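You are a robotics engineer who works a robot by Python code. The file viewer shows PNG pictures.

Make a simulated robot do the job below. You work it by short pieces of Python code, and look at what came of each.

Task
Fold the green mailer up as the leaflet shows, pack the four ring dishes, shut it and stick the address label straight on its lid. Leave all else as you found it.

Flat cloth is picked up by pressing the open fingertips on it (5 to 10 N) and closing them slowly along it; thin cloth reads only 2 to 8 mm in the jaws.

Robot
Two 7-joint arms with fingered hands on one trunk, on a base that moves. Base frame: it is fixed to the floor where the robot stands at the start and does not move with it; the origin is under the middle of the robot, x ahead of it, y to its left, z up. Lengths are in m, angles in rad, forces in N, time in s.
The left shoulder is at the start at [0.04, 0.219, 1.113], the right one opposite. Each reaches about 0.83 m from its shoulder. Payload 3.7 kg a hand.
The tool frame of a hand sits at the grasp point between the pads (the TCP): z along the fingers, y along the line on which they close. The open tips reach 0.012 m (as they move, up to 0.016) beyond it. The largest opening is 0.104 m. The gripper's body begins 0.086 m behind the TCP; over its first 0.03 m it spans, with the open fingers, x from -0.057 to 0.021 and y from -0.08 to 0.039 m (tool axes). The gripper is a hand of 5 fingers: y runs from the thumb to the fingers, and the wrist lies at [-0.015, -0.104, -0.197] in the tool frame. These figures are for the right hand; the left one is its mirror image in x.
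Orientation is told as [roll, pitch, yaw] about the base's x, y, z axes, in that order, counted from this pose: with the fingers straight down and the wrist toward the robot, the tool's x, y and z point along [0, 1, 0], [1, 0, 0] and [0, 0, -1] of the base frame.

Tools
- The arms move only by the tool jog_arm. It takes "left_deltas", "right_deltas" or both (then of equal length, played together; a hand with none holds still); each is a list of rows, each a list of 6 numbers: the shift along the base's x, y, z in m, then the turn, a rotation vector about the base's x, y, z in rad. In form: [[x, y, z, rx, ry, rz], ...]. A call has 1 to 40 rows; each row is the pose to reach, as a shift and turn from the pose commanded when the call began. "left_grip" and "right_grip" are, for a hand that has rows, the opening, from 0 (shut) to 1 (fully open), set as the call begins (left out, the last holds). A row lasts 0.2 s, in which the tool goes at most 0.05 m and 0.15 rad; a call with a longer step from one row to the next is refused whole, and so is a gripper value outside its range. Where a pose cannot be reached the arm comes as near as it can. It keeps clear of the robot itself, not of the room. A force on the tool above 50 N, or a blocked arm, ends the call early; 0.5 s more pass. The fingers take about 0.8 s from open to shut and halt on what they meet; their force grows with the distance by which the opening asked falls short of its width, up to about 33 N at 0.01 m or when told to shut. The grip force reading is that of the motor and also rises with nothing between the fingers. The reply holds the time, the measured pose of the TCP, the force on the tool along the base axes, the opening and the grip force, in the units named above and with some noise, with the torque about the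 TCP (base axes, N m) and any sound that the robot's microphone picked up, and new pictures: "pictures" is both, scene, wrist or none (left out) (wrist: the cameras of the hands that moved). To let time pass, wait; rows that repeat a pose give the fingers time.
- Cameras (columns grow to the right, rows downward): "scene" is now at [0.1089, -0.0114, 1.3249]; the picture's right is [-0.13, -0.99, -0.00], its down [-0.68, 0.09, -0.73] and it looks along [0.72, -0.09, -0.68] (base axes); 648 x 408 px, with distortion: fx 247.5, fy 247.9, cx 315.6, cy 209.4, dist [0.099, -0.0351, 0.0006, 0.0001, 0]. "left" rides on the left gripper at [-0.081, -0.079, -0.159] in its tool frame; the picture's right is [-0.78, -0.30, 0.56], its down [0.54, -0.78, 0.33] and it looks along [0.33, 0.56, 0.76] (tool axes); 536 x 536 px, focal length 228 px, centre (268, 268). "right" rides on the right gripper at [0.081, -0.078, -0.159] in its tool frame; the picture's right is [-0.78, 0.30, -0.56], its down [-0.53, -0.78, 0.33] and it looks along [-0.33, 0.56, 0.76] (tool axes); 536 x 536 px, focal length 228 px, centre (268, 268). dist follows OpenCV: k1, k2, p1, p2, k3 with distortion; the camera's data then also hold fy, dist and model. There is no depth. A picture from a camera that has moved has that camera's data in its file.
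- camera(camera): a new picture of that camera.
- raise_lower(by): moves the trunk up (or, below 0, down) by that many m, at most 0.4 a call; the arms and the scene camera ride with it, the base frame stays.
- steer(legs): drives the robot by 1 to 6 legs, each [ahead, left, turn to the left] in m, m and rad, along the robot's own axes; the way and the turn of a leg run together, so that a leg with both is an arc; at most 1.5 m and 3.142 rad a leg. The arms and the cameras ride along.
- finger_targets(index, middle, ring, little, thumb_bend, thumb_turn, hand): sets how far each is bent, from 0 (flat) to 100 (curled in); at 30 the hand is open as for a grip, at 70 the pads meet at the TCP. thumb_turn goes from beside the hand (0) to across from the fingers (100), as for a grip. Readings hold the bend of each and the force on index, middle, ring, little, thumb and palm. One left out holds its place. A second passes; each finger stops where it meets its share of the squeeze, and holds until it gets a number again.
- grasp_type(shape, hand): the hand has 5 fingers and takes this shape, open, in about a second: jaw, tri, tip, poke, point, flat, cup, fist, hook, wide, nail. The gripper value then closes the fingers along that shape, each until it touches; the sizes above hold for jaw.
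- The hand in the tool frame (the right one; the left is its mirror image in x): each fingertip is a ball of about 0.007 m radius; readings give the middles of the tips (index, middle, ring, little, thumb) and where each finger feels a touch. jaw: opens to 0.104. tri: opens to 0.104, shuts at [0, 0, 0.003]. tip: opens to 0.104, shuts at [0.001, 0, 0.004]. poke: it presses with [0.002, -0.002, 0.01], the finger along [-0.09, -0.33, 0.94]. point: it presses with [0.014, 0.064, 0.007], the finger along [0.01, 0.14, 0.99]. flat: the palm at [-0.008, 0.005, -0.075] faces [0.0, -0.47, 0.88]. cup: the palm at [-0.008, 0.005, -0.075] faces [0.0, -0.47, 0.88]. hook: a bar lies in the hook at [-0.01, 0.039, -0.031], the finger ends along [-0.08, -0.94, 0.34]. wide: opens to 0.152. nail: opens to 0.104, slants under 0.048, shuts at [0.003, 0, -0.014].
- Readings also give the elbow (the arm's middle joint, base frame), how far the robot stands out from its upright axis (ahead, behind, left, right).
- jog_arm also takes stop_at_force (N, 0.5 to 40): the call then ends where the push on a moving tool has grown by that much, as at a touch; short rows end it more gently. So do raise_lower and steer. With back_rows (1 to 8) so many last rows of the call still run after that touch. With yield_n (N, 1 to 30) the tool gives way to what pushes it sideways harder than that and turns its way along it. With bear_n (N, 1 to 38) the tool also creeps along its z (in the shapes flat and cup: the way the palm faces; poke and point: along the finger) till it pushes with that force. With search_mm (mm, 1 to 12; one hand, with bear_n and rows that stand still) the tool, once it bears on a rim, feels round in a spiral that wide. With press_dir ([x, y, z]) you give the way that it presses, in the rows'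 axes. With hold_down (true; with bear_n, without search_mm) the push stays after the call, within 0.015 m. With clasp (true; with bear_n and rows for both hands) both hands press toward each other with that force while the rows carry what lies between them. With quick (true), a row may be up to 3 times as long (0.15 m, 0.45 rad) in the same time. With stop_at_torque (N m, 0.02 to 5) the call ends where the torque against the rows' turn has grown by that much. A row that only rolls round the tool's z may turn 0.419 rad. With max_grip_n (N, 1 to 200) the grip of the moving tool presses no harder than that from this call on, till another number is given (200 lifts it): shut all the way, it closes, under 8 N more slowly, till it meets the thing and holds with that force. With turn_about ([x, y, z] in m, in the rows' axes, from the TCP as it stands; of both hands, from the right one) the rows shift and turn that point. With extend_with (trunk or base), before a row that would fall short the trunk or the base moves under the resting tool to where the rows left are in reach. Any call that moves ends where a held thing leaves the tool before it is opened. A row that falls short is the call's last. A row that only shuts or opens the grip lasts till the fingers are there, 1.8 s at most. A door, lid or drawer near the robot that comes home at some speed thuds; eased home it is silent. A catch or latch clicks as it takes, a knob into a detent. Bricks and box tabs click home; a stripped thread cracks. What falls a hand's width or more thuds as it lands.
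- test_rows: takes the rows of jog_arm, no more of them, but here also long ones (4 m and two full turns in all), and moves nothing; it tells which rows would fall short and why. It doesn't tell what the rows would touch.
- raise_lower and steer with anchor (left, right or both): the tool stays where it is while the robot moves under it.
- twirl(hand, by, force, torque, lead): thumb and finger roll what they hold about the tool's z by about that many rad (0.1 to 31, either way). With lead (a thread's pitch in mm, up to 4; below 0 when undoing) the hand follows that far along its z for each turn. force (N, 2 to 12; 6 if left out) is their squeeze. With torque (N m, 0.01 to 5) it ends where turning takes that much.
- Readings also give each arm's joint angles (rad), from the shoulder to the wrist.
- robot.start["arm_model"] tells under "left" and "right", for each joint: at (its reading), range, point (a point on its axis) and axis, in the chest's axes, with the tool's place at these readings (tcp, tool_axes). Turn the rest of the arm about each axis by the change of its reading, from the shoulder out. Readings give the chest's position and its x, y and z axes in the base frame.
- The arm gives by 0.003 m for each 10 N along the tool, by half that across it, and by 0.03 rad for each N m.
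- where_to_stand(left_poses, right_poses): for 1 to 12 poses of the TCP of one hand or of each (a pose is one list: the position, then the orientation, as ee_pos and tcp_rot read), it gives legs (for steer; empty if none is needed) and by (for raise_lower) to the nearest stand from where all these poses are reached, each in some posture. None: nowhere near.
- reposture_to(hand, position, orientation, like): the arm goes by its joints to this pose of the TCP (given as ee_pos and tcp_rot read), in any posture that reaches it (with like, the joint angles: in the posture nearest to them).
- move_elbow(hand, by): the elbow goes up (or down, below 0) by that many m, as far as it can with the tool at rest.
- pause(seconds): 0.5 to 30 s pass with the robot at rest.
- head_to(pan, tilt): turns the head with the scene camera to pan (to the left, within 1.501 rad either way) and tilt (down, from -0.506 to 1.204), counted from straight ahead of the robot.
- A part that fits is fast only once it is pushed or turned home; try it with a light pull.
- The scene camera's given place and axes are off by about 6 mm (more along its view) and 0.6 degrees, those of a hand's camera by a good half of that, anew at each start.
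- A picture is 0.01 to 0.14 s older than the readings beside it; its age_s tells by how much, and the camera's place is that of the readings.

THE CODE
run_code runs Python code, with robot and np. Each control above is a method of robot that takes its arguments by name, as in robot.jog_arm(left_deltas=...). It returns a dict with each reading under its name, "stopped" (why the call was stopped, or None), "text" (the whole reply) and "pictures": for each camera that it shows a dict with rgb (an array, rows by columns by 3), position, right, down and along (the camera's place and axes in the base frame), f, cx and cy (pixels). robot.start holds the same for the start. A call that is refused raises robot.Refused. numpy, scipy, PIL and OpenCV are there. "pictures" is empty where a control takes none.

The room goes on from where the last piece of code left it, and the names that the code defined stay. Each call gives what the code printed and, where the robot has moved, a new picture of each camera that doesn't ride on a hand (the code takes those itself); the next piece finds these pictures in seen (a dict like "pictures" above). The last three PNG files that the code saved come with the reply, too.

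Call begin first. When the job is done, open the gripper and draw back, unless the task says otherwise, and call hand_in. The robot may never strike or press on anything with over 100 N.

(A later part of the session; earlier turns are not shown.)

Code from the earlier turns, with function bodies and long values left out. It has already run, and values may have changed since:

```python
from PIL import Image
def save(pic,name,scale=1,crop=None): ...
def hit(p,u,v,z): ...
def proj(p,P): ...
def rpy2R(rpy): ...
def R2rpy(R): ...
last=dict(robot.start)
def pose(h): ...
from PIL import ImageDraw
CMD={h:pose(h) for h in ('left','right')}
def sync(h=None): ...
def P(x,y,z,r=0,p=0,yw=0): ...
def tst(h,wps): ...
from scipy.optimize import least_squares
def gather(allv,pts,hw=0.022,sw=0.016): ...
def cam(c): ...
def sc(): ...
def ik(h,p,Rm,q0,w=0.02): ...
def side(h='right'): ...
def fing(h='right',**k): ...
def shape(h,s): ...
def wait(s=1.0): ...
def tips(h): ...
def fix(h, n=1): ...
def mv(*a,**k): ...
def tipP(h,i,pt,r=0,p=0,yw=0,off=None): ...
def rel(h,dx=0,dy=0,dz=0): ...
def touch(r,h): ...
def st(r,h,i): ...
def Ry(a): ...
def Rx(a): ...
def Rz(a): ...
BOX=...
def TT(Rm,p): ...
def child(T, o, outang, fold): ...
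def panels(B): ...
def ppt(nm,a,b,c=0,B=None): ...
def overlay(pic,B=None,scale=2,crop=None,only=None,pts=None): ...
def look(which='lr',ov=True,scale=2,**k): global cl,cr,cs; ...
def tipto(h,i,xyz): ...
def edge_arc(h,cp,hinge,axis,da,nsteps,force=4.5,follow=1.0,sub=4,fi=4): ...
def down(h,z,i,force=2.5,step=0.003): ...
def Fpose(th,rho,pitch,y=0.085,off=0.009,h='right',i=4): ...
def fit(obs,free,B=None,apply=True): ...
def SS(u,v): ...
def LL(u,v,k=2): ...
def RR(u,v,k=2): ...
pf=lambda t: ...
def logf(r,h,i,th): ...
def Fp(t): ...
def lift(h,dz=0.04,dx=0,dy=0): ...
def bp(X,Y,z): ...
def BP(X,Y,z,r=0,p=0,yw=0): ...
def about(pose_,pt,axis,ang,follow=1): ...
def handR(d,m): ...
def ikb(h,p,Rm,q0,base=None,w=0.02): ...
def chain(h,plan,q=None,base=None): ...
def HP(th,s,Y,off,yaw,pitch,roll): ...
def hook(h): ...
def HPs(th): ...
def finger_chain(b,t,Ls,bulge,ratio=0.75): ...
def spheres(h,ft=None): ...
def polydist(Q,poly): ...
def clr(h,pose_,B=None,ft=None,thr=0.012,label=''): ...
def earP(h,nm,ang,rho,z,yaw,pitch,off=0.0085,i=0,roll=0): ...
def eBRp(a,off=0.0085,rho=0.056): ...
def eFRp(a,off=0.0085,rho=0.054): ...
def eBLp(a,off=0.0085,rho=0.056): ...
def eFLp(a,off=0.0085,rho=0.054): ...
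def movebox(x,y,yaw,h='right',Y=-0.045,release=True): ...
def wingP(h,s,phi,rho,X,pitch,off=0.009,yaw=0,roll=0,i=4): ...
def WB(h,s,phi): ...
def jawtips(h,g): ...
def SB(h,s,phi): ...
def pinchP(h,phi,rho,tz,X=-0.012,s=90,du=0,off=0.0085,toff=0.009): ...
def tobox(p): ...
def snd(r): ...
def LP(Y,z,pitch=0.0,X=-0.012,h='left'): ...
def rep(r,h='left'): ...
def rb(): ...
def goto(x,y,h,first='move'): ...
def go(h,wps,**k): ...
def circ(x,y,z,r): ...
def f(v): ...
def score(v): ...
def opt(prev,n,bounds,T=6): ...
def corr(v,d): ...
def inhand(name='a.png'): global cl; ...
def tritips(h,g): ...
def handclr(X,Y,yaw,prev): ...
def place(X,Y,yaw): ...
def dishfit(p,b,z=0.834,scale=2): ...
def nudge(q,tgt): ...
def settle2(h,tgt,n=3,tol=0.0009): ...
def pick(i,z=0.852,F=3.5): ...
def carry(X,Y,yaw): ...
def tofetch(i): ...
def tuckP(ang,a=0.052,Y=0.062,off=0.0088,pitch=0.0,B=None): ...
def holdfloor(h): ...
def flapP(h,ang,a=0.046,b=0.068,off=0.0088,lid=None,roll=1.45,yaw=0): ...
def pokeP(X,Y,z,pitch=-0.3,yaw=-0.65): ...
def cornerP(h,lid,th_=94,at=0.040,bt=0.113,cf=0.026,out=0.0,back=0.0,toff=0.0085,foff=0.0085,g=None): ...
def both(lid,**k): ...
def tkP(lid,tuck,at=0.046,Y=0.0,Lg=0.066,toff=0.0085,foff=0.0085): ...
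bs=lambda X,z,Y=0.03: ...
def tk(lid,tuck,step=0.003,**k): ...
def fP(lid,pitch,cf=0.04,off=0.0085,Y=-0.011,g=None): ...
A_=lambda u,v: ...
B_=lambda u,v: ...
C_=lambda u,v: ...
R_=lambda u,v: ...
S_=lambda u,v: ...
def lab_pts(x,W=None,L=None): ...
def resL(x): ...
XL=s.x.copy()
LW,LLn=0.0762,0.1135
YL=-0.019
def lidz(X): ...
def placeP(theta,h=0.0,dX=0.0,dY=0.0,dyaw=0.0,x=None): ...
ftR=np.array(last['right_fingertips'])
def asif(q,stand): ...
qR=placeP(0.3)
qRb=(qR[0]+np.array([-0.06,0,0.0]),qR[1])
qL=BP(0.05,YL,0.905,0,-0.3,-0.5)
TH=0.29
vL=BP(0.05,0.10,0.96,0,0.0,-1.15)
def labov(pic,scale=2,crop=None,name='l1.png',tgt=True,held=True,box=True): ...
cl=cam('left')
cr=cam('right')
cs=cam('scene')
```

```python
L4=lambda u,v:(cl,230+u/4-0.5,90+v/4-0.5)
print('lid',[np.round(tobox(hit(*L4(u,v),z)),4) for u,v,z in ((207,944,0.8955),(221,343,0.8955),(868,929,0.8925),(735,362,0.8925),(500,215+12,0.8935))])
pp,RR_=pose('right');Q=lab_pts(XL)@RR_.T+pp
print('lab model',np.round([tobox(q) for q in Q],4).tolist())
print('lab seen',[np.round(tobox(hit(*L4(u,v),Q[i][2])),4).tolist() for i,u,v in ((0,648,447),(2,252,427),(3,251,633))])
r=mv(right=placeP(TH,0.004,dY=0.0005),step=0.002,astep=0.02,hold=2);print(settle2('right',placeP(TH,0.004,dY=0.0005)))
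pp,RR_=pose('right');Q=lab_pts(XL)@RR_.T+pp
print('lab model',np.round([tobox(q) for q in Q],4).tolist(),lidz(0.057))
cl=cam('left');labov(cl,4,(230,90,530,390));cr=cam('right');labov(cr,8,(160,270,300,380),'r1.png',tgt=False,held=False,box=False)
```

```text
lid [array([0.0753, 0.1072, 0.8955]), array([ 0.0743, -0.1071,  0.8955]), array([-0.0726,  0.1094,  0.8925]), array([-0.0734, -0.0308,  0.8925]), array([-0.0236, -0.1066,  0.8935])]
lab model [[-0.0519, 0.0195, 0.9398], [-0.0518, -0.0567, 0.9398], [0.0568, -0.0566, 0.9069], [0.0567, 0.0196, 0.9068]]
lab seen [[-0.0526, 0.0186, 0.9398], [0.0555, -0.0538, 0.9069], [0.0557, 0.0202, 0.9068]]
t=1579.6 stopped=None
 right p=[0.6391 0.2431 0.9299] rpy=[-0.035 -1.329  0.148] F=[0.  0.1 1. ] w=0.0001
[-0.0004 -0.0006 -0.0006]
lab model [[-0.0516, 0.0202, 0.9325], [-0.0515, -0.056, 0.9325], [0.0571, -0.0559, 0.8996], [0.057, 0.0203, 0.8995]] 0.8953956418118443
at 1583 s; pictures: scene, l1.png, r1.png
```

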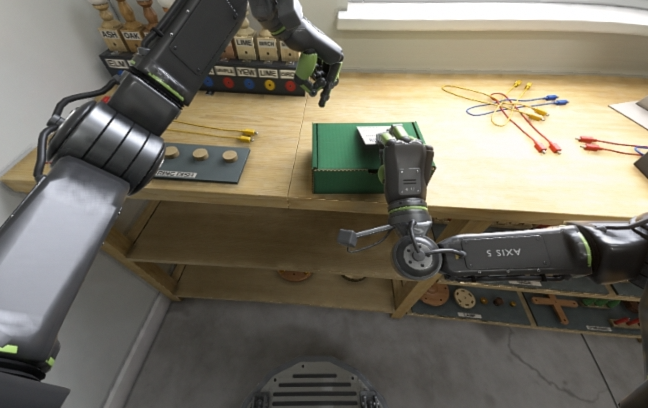

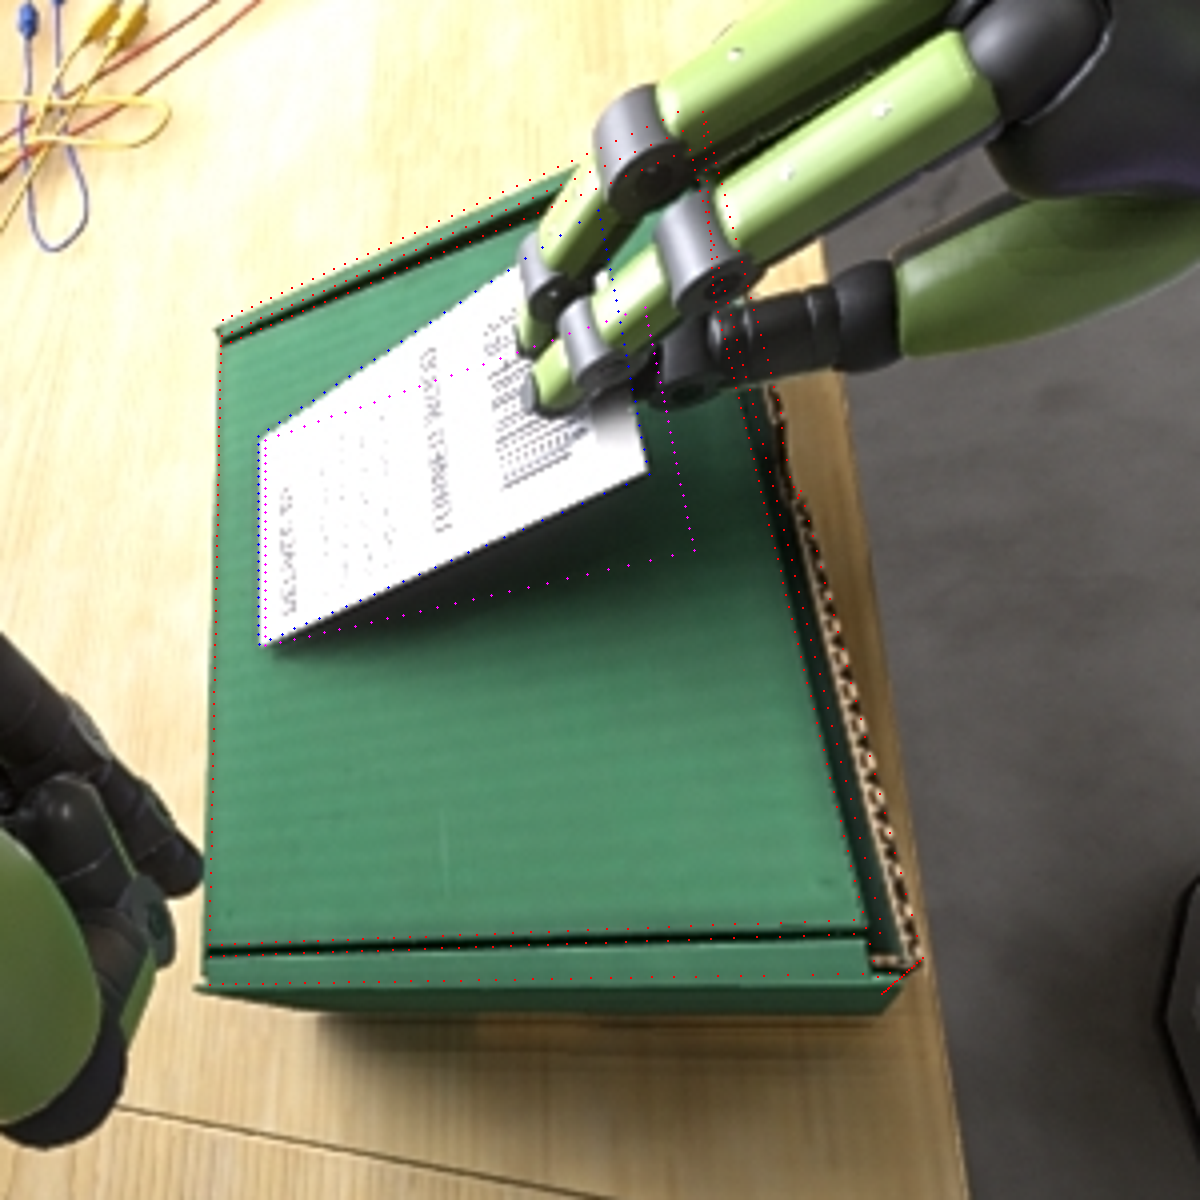

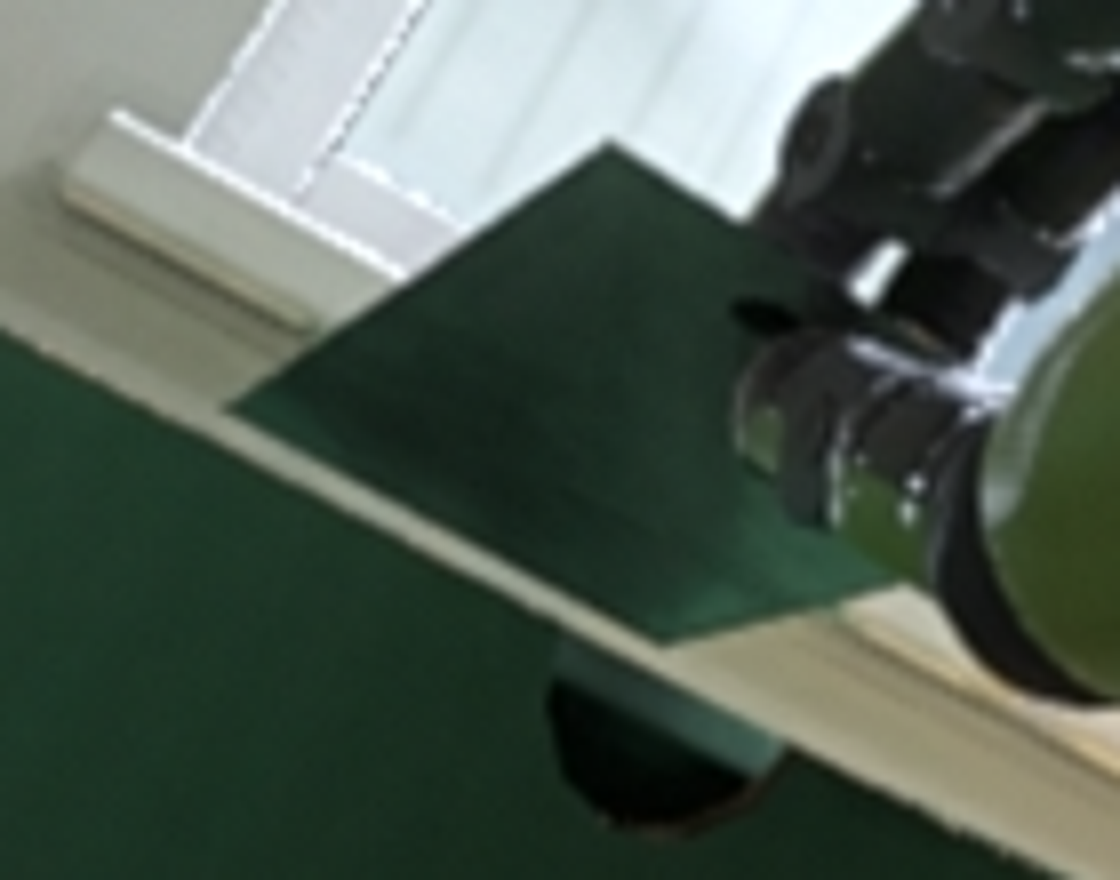

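```python
PL=placeP(TH,0.0003,dY=0.0005,dyaw=-0.007)
r=mv(right=PL,step=0.0015,astep=0.02,hold=3);print(settle2('right',PL));rep(r,'right')
pp,RR_=pose('right');Q=lab_pts(XL)@RR_.T+pp
print('lab model',np.round([tobox(q) for q in Q],4).tolist(),lidz(0.057))
ftL=np.array(last['left_fingertips']);print(np.round(ftL,4))
def pinP(X,Y,z,pitch=-0.25,yaw=-0.85):
    Rm=Rz(BOX['yaw'])@rpy2R([0,pitch,yaw]);return (bp(X,Y,z)-Rm@ftL[0],Rm)
def hh(qL_,qR_):
    n1,C1,r1=spheres('left');n2,C2,r2=spheres('right');W1=C1@qL_[1].T+qL_[0];W2=C2@qR_[1].T+qR_[0]
    D=np.linalg.norm(W1[:,None]-W2[None],axis=2)-r1[:,None]-r2[None];i,j=np.unravel_index(D.argmin(),D.shape);return n1[i],n2[j],round(D.min(),3)
q=pinP(0.051,YL,0.9044);print(hh(q,PL));clr('left',q,BOX,thr=0.02)
tst('left',[pinP(0.055,YL+0.03,0.95),pinP(0.052,YL,0.92),q])
cl=cam('left');labov(cl,4,(230,90,530,390));cr=cam('right');labov(cr,8,(160,270,300,380),'r1.png',tgt=False,held=False,box=False)
```

```text
t=1584.1 stopped=None
 right p=[0.6405 0.2459 0.926 ] rpy=[-0.029 -1.329  0.133] F=[-0.1 -0.9  0.2] w=0.0001
[-0.0003  0.0005  0.0002]
   f [-0.0387 -0.0268  0.93  ] th [-0.0424 -0.0177  0.9195] [3.7, 3.6, 0.1, 0.0, 7.4, 0.1] F [ 0.4 -0.1 -0.2] w 0.0001
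lab model [[-0.0513, 0.0199, 0.928], [-0.0521, -0.0563, 0.928], [0.0565, -0.0574, 0.895], [0.0573, 0.0188, 0.895]] 0.8953956418118443
[[-0.002   0.0009  0.0025]
 [ 0.0091 -0.0042 -0.0467]
 [ 0.0244 -0.0073 -0.0549]
 [ 0.036  -0.0088 -0.0618]
 [-0.0061 -0.0034 -0.0408]]
('th1', 'idx3', np.float64(0.042))
 ['B-idx3 18', 'lid-idx3 2', 'lid-idx2 19']
every row is in reach
at 1586 s; pictures: scene, l1.png, r1.png
```

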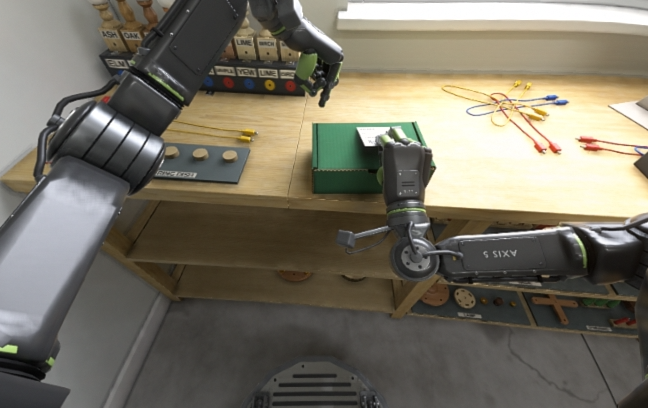

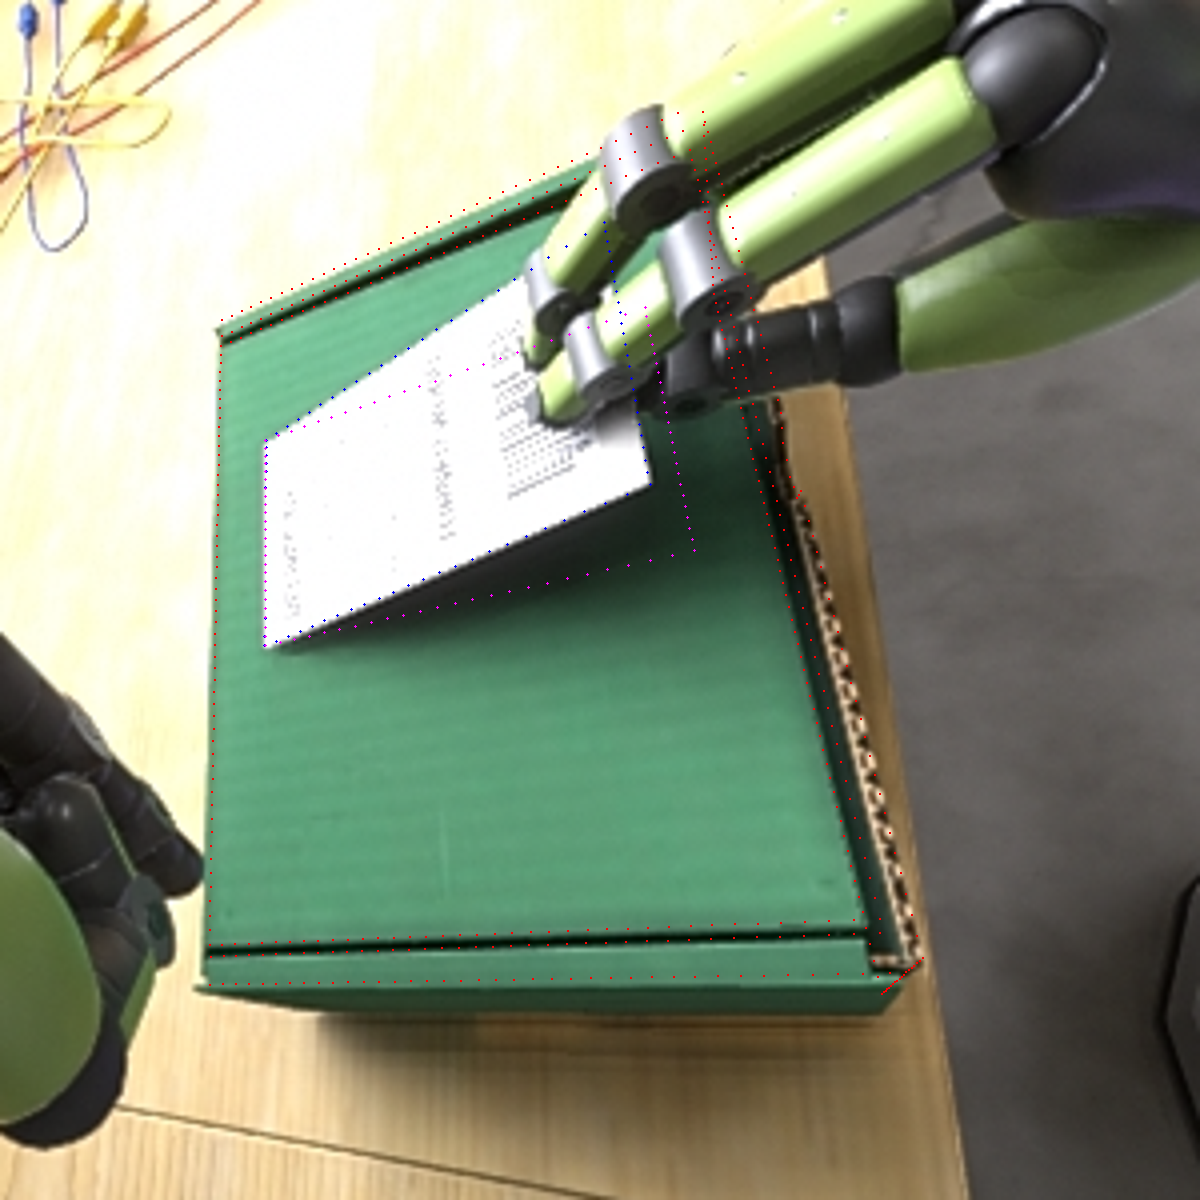

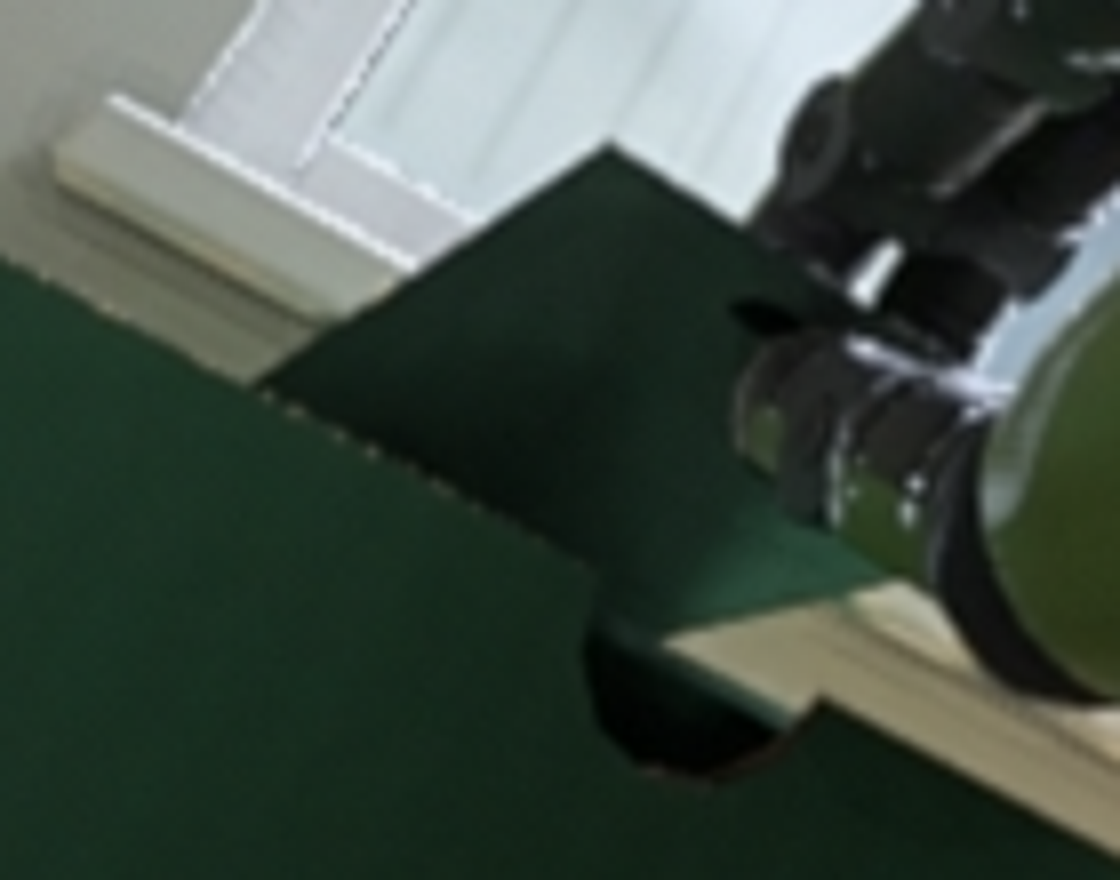

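```python
go('left',[pinP(0.055,YL+0.03,0.95),pinP(0.0515,YL,0.915)],step=0.01,astep=0.06,hold=2)
print(settle2('left',pinP(0.0515,YL,0.912)),np.round(tobox(tips('left')[0]),4))
for z in np.arange(0.908,0.8995,-0.001):
    r=mv(left=pinP(0.0515,YL,z),step=0.001,hold=3,show=False);snd(r)
    print(round(z,4),np.round(tobox(tips('left')[0]),4),r['left_finger forces'][0],r.get('left_mean force'),r['right_finger forces'])
    if r['left_finger forces'][0]>1.0: break
zpin=z
cl=cam('left');labov(cl,2,None,tgt=True,held=False,box=False);cr=cam('right');labov(cr,8,(160,250,300,380),'r1.png',tgt=False,held=False,box=False)
```

```text
t=1589.6 stopped=None
 left p=[0.7348 0.2548 0.9191] rpy=[ 0.001 -0.252 -0.755] F=[-0.8 -0.2 -0.1] w=0.0001
[-0.0005  0.0005 -0.0005] [ 0.0519 -0.0195  0.9125]
0.908 [ 0.0516 -0.019   0.9072] 0.0 [-0.22, -0.28, -0.05] [3.8, 4.1, 0.0, 0.0, 7.9, 0.1]
0.907 [ 0.0517 -0.019   0.907 ] 0.0 [0.08, -0.1, -0.04] [3.8, 4.2, 0.0, 0.0, 8.0, 0.0]
0.906 [ 0.0518 -0.0187  0.9053] 0.2 [0.07, -0.24, 0.18] [3.7, 4.4, 0.1, 0.0, 8.1, 0.0]
0.905 [ 0.052  -0.019   0.9042] 1.0 [0.39, -0.49, 1.44] [3.6, 4.6, 0.0, 0.1, 8.0, 0.1]
0.904 [ 0.052  -0.0188  0.904 ] 2.1 [0.35, -0.15, 2.5] [3.5, 4.4, 0.1, 0.0, 8.1, 0.0]
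at 1597 s; pictures: scene, l1.png, r1.png
```

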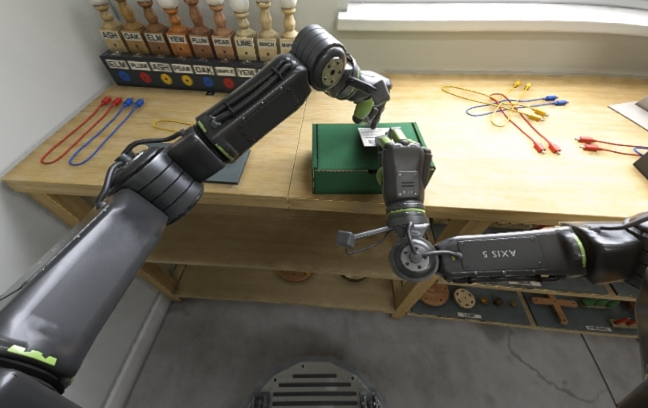

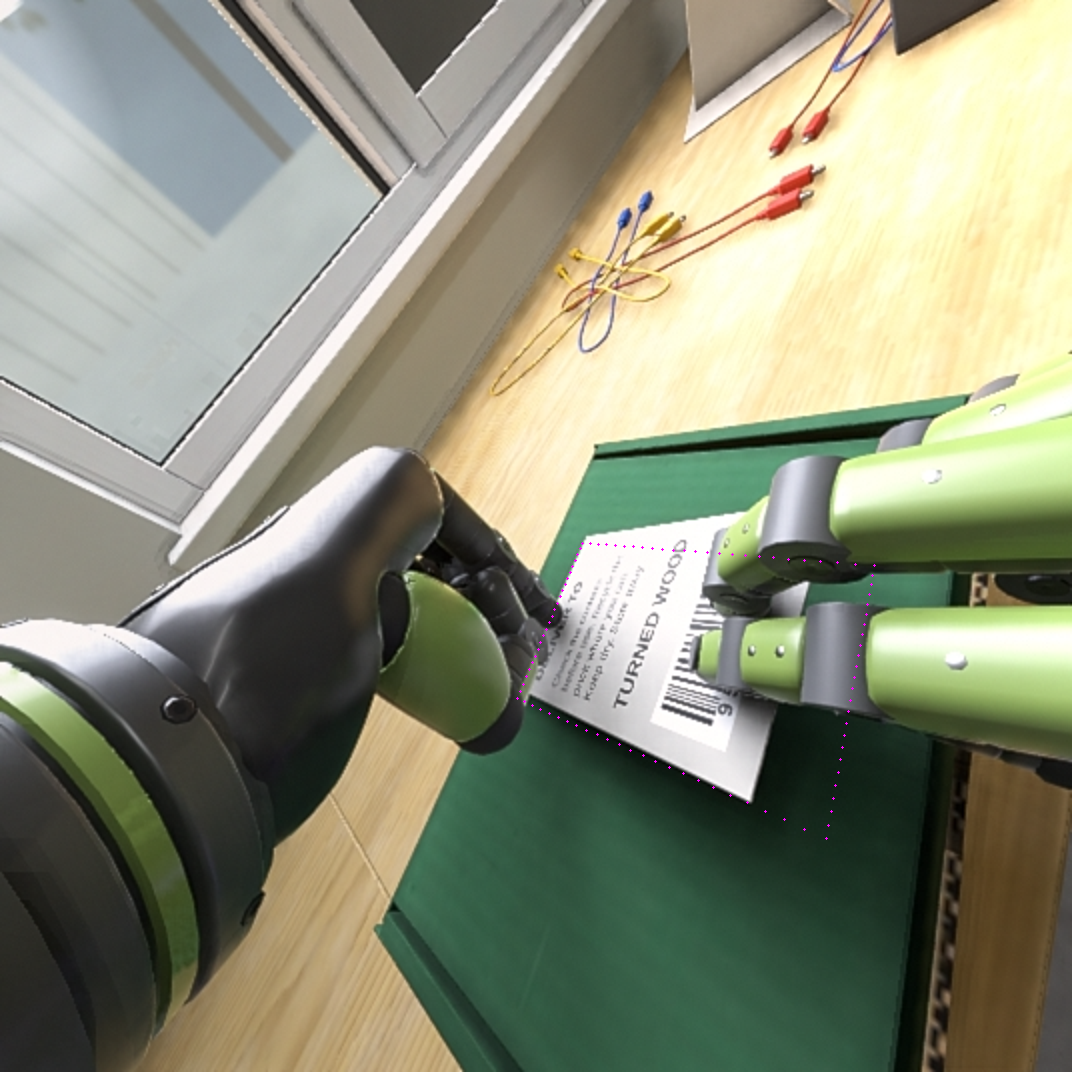

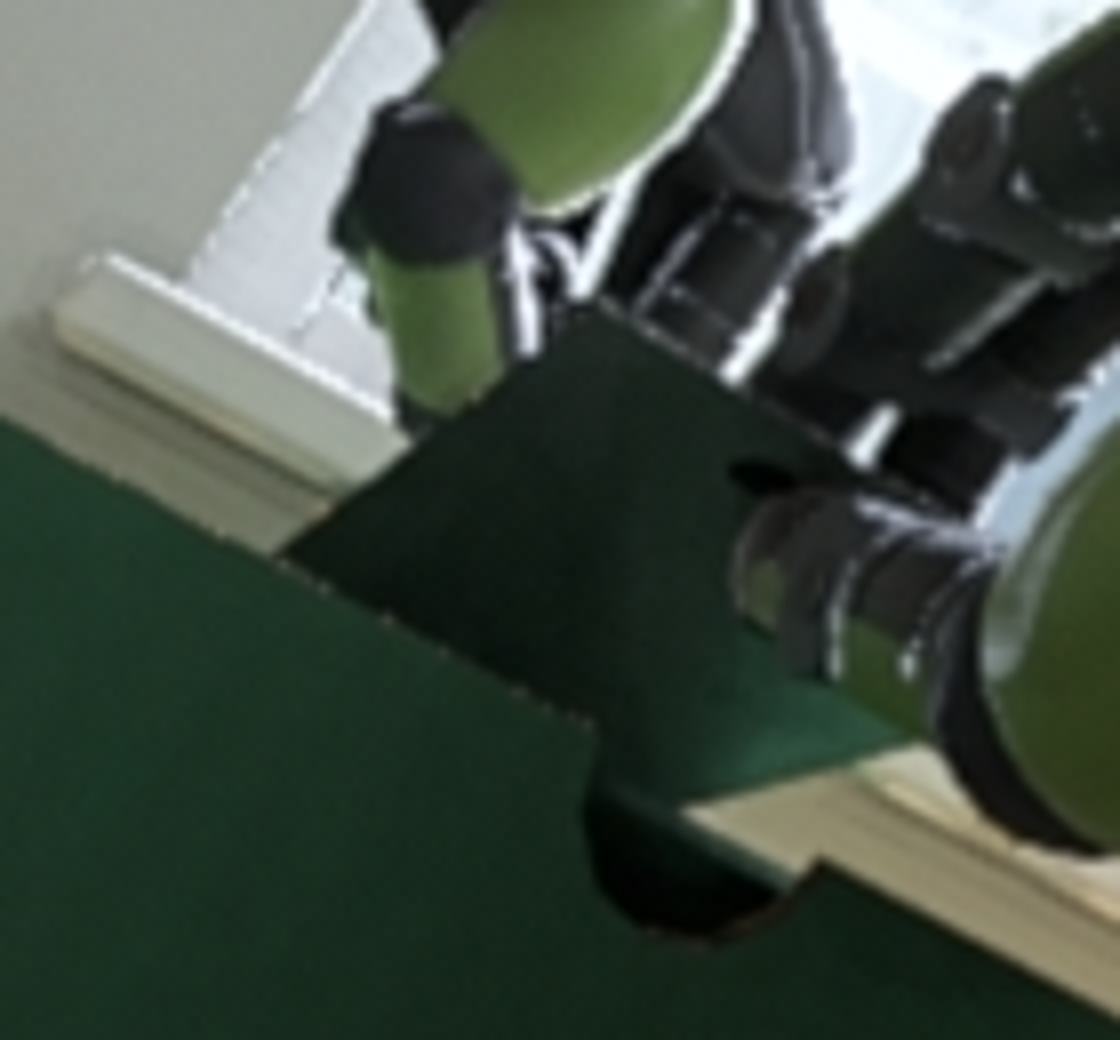

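```python
save(cl,'l1.png',5,(240,200,440,420))
pp,RR_=pose('right');Q=lab_pts(XL)@RR_.T+pp
print('lab model',np.round([tobox(q) for q in Q],4).tolist())
print([np.round(tobox(hit(*LL(u,v),z)),4).tolist() for u,v,z in ((752,801,0.928),(586,537,0.8955),(530,698,0.8955),(393,905,0.8955),(593,458,0.8955))])
cs=cam('scene');labov(cs,10,(330,105,420,170),'s1.png',box=False)
labov(cr,8,(160,250,300,380),'r1.png',tgt=False,held=True,box=False)
```

```text
lab model [[-0.0515, 0.02, 0.9281], [-0.0523, -0.0562, 0.9281], [0.0563, -0.0574, 0.8954], [0.0572, 0.0188, 0.8954]]
[[-0.0499, 0.0187, 0.928], [0.0563, -0.0604, 0.8955], [0.05, 0.0169, 0.8955], [0.0752, 0.1072, 0.8955], [0.0745, -0.1096, 0.8955]]
at 1597 s; pictures: l1.png, s1.png, r1.png
```

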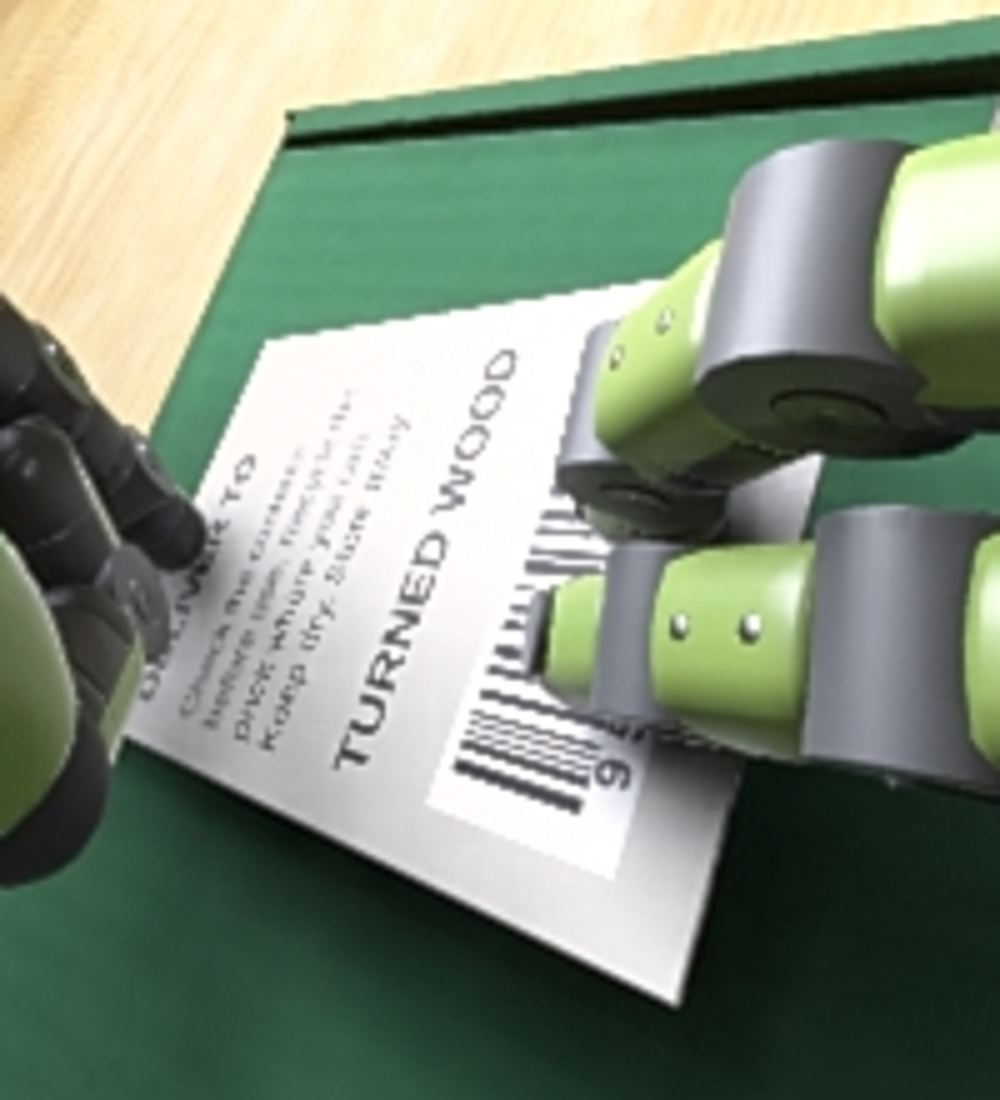

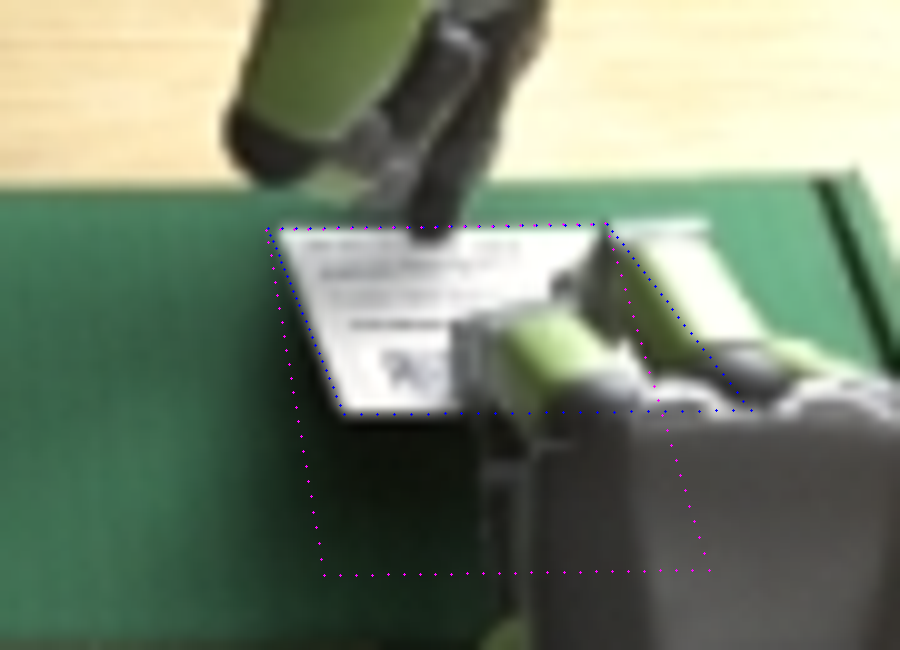

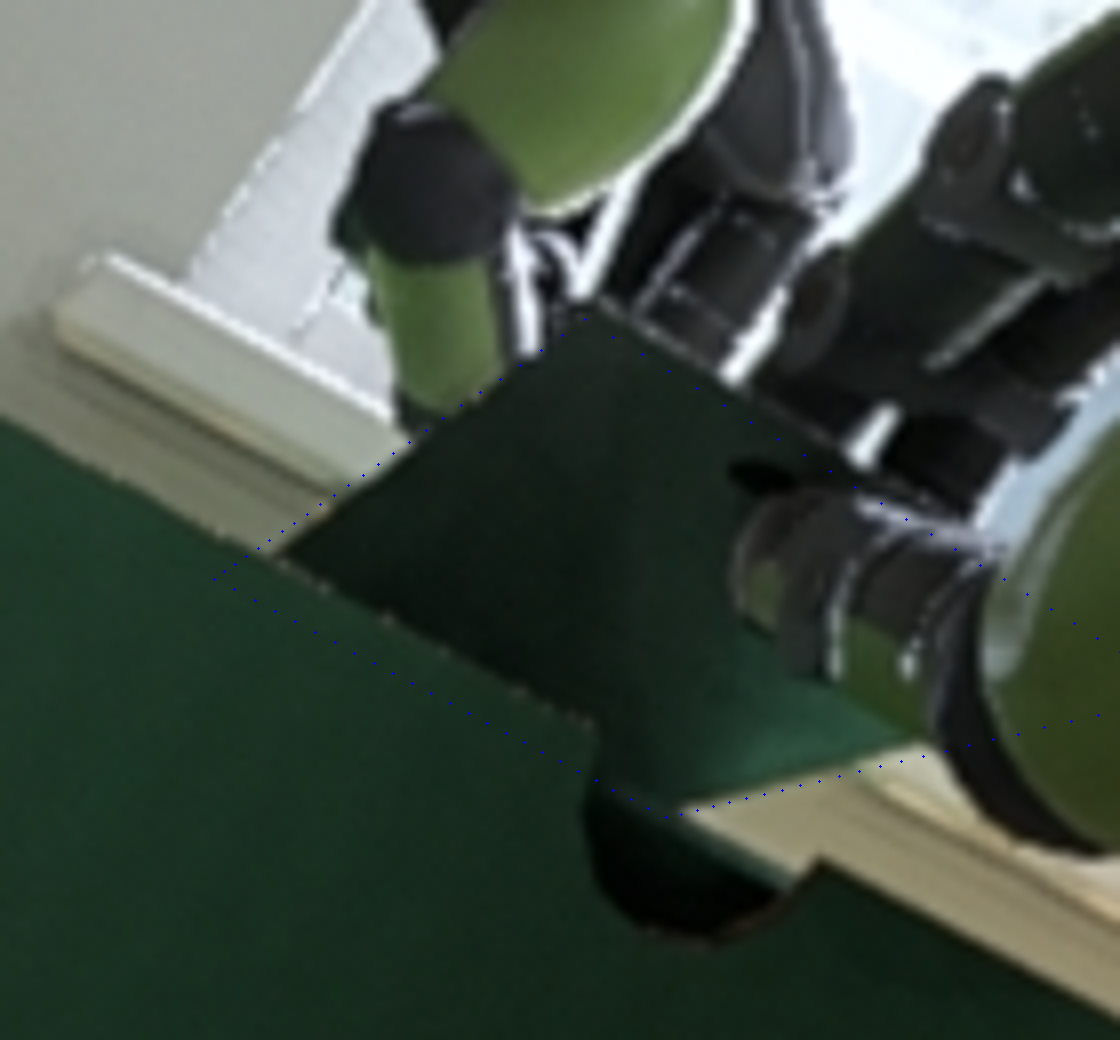

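```python
from scipy.ndimage import map_coordinates
def edgepts(pic,A,Bp,t0=0.1,t1=0.9,n=25,w=3.5,mode='lum',sign=1):
    img=pic['rgb'].astype(float);g=img[...,0] if mode=='red' else img.mean(2)
    out=[]
    for t in np.linspace(t0,t1,n):
        c=proj(pic,A*(1-t)+Bp*t)[0];d=proj(pic,A*(1-t-0.01)+Bp*(t+0.01))[0]-c;d/=np.linalg.norm(d);nn=np.array([-d[1],d[0]])
        s_=np.linspace(-w,w,57);v=map_coordinates(g,[c[1]+s_*nn[1],c[0]+s_*nn[0]],order=1)
        lo,hi=v[:6].mean(),v[-6:].mean()
        if abs(hi-lo)<25: continue
        f=(v-lo)/(hi-lo);k=np.where((f[:-1]<0.5)&(f[1:]>=0.5))[0]
        if len(k)!=1: continue
        k=k[0];s0=s_[k]+(0.5-f[k])/(f[k+1]-f[k])*(s_[1]-s_[0]);out.append(c+s0*nn)
    return np.array(out)
def labQ(x):  # farX, Y, yaw, theta
    Rl=Rz(BOX['yaw']+x[2])@rpy2R([0,-np.pi/2+x[3],0]);far=bp(x[0],x[1],lidz(x[0])+0.0003);near=far-Rl[:,2]*LLn
    return np.array([near+Rl[:,0]*LW/2,near-Rl[:,0]*LW/2,far-Rl[:,0]*LW/2,far+Rl[:,0]*LW/2])
def fitlab(pic,x0,edges):
    x=np.array(x0,float)
    for it in range(2):
        Q=labQ(x);E=[(i,j,edgepts(pic,Q[i],Q[j],t0,t1,mode='red')) for i,j,t0,t1 in edges]
        def f(x):
            Q=labQ(x);o=[]
            for i,j,pts in E:
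                if len(pts)==0: continue
                a=proj(pic,Q[i])[0];b=proj(pic,Q[j])[0];d=(b-a)/np.linalg.norm(b-a);o.append((pts-a)@np.array([-d[1],d[0]]))
            return np.concatenate(o)
        s=least_squares(f,x,x_scale=[.001,.001,.01,.01],loss='soft_l1',f_scale=0.3);x=s.x
    print('label farX,Y,yaw,theta',np.round(x,4),'rms',round(np.sqrt((s.fun**2).mean()),2),[len(e[2]) for e in E]);return x
def lineyaw(pic,A,Bp,t0,t1,z=None,**k):
    pts=edgepts(pic,A,Bp,t0,t1,**k);W=np.array([tobox(hit(pic,u,v,A[2] if z is None else z)) for u,v in pts])[:,:2]
    c=W.mean(0);d=np.linalg.svd(W-c)[2][0];a=np.arctan2(d[1],d[0]);a=(a+np.pi/4)%(np.pi/2)-np.pi/4
    return np.round(c,4),round(a,4),len(pts)
EDG=[(0,3,0.05,0.85),(3,2,0.62,0.95),(2,1,0.05,0.5),(0,1,0.04,0.22)]
xl=fitlab(cl,[0.057,-0.0215,-0.025,0.29],EDG)
hA,hB=ppt('lid',0,0.1072,-0.0013),ppt('lid',0,-0.1072,-0.0013)
print('hinge L',lineyaw(cl,hA,hB,0.03,0.25,mode='red'),'hinge R',lineyaw(cl,hA,hB,0.65,0.95,mode='red'))
print('far edge',lineyaw(cl,labQ(xl)[3],labQ(xl)[2],0.62,0.95,mode='red'))
```

```text
label farX,Y,yaw,theta [ 0.0572 -0.0228 -0.0345  0.2958] rms 0.12 [25, 25, 25, 25]
hinge L (array([0.0767, 0.0775]), np.float64(-0.0099), 25) hinge R (array([ 0.0754, -0.0656]), np.float64(0.001), 24)
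far edge (array([ 0.0565, -0.0445]), np.float64(-0.037), 25)
at 1597 s; pictures: none, as the robot has not moved
```

```python
def swing(a):
    c=bp(0.05,YL,0.897);p0,Rm=CMD['right'];return (c+Rz(a)@(p0-c),Rz(a)@Rm)
t_=swing(0.025);r=mv(right=t_,step=0.001,astep=0.01,hold=4);rep(r,'right');print(np.round(t_[0]-pose('right')[0],4),r['left_finger forces'])
cl=cam('left');xl=fitlab(cl,xl+np.array([0,0,0.015,0]),EDG)
print('hinge L',lineyaw(cl,hA,hB,0.03,0.25,mode='red'),'hinge R',lineyaw(cl,hA,hB,0.65,0.95,mode='red'))
save(cl,'l1.png',5,(240,200,440,420))
```

```text
t=1598.8 stopped=None
 right p=[0.6406 0.2434 0.9261] rpy=[-0.022 -1.328  0.147] F=[-1.4 -0.1  0.5] w=0.0000
   f [-0.0383 -0.0279  0.93  ] th [-0.042  -0.0192  0.9211] [4.3, 3.9, 0.0, 0.0, 8.4, 0.0] F [-0.7 -0.2  0. ] w 0.0
[-0.0005 -0.0007  0.0001] [2.6, 0.1, 0.0, 0.0, 0.0, 0.0]
label farX,Y,yaw,theta [ 0.0564 -0.0224 -0.0121  0.3008] rms 0.13 [25, 25, 25, 25]
hinge L (array([0.0768, 0.0776]), np.float64(-0.0092), 25) hinge R (array([ 0.0756, -0.0671]), np.float64(-0.0044), 23)
at 1599 s; pictures: scene, l1.png
```

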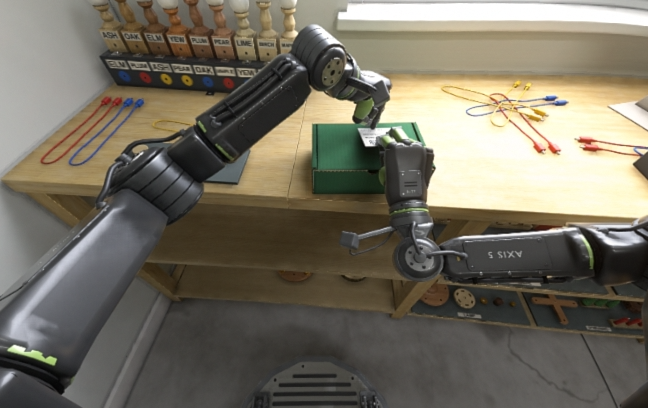

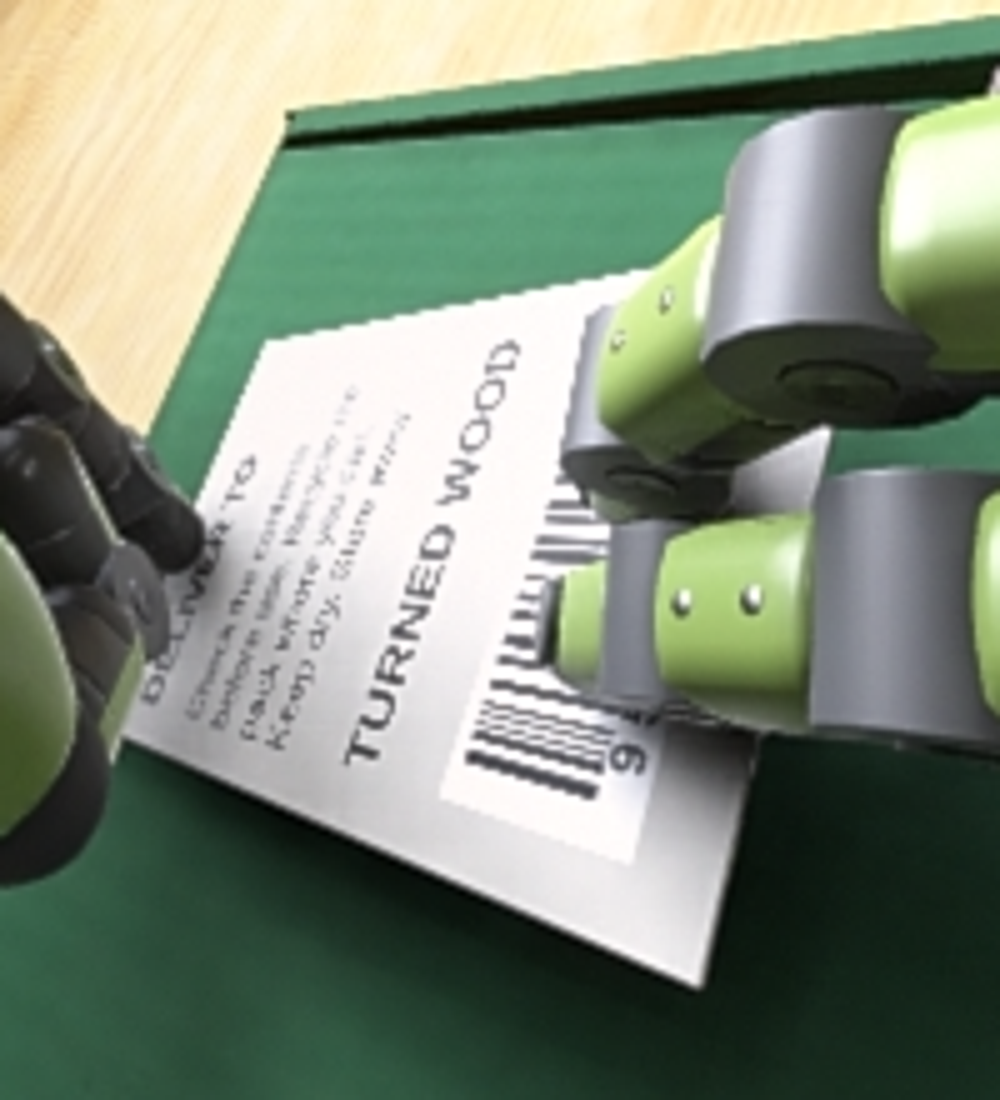

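```python
r=mv(right=CMD['right'],rg=0.06,hold=6);snd(r);print(r['right_finger forces'],r['left_finger forces'],np.round([tobox(t) for t in tips('right')[[0,1,4]]],4).tolist())
cl=cam('left');xl=fitlab(cl,xl+np.array([0,0,0,-0.02]),EDG)
save(cl,'l1.png',5,(240,200,440,420))
cr=cam('right');save(cr,'r1.png',8,(160,250,300,380))
```

```text
t=1601.1 stopped=None
 right p=[0.6401 0.2426 0.9269] rpy=[-0.022 -1.326  0.147] F=[ 0.3 -0.2  0.2] w=0.0064
[0.0, 0.0, 0.1, 0.0, 0.0, 0.0] [1.2, 0.0, 0.0, 0.0, 0.0, 0.0] [[-0.0368, -0.0111, 0.9361], [-0.0377, -0.0285, 0.9358], [-0.0434, -0.0198, 0.9156]]
label farX,Y,yaw,theta [ 0.0564 -0.0227 -0.0361  0.2658] rms 0.28 [25, 25, 25, 25]
at 1601 s; pictures: scene, l1.png, r1.png
```

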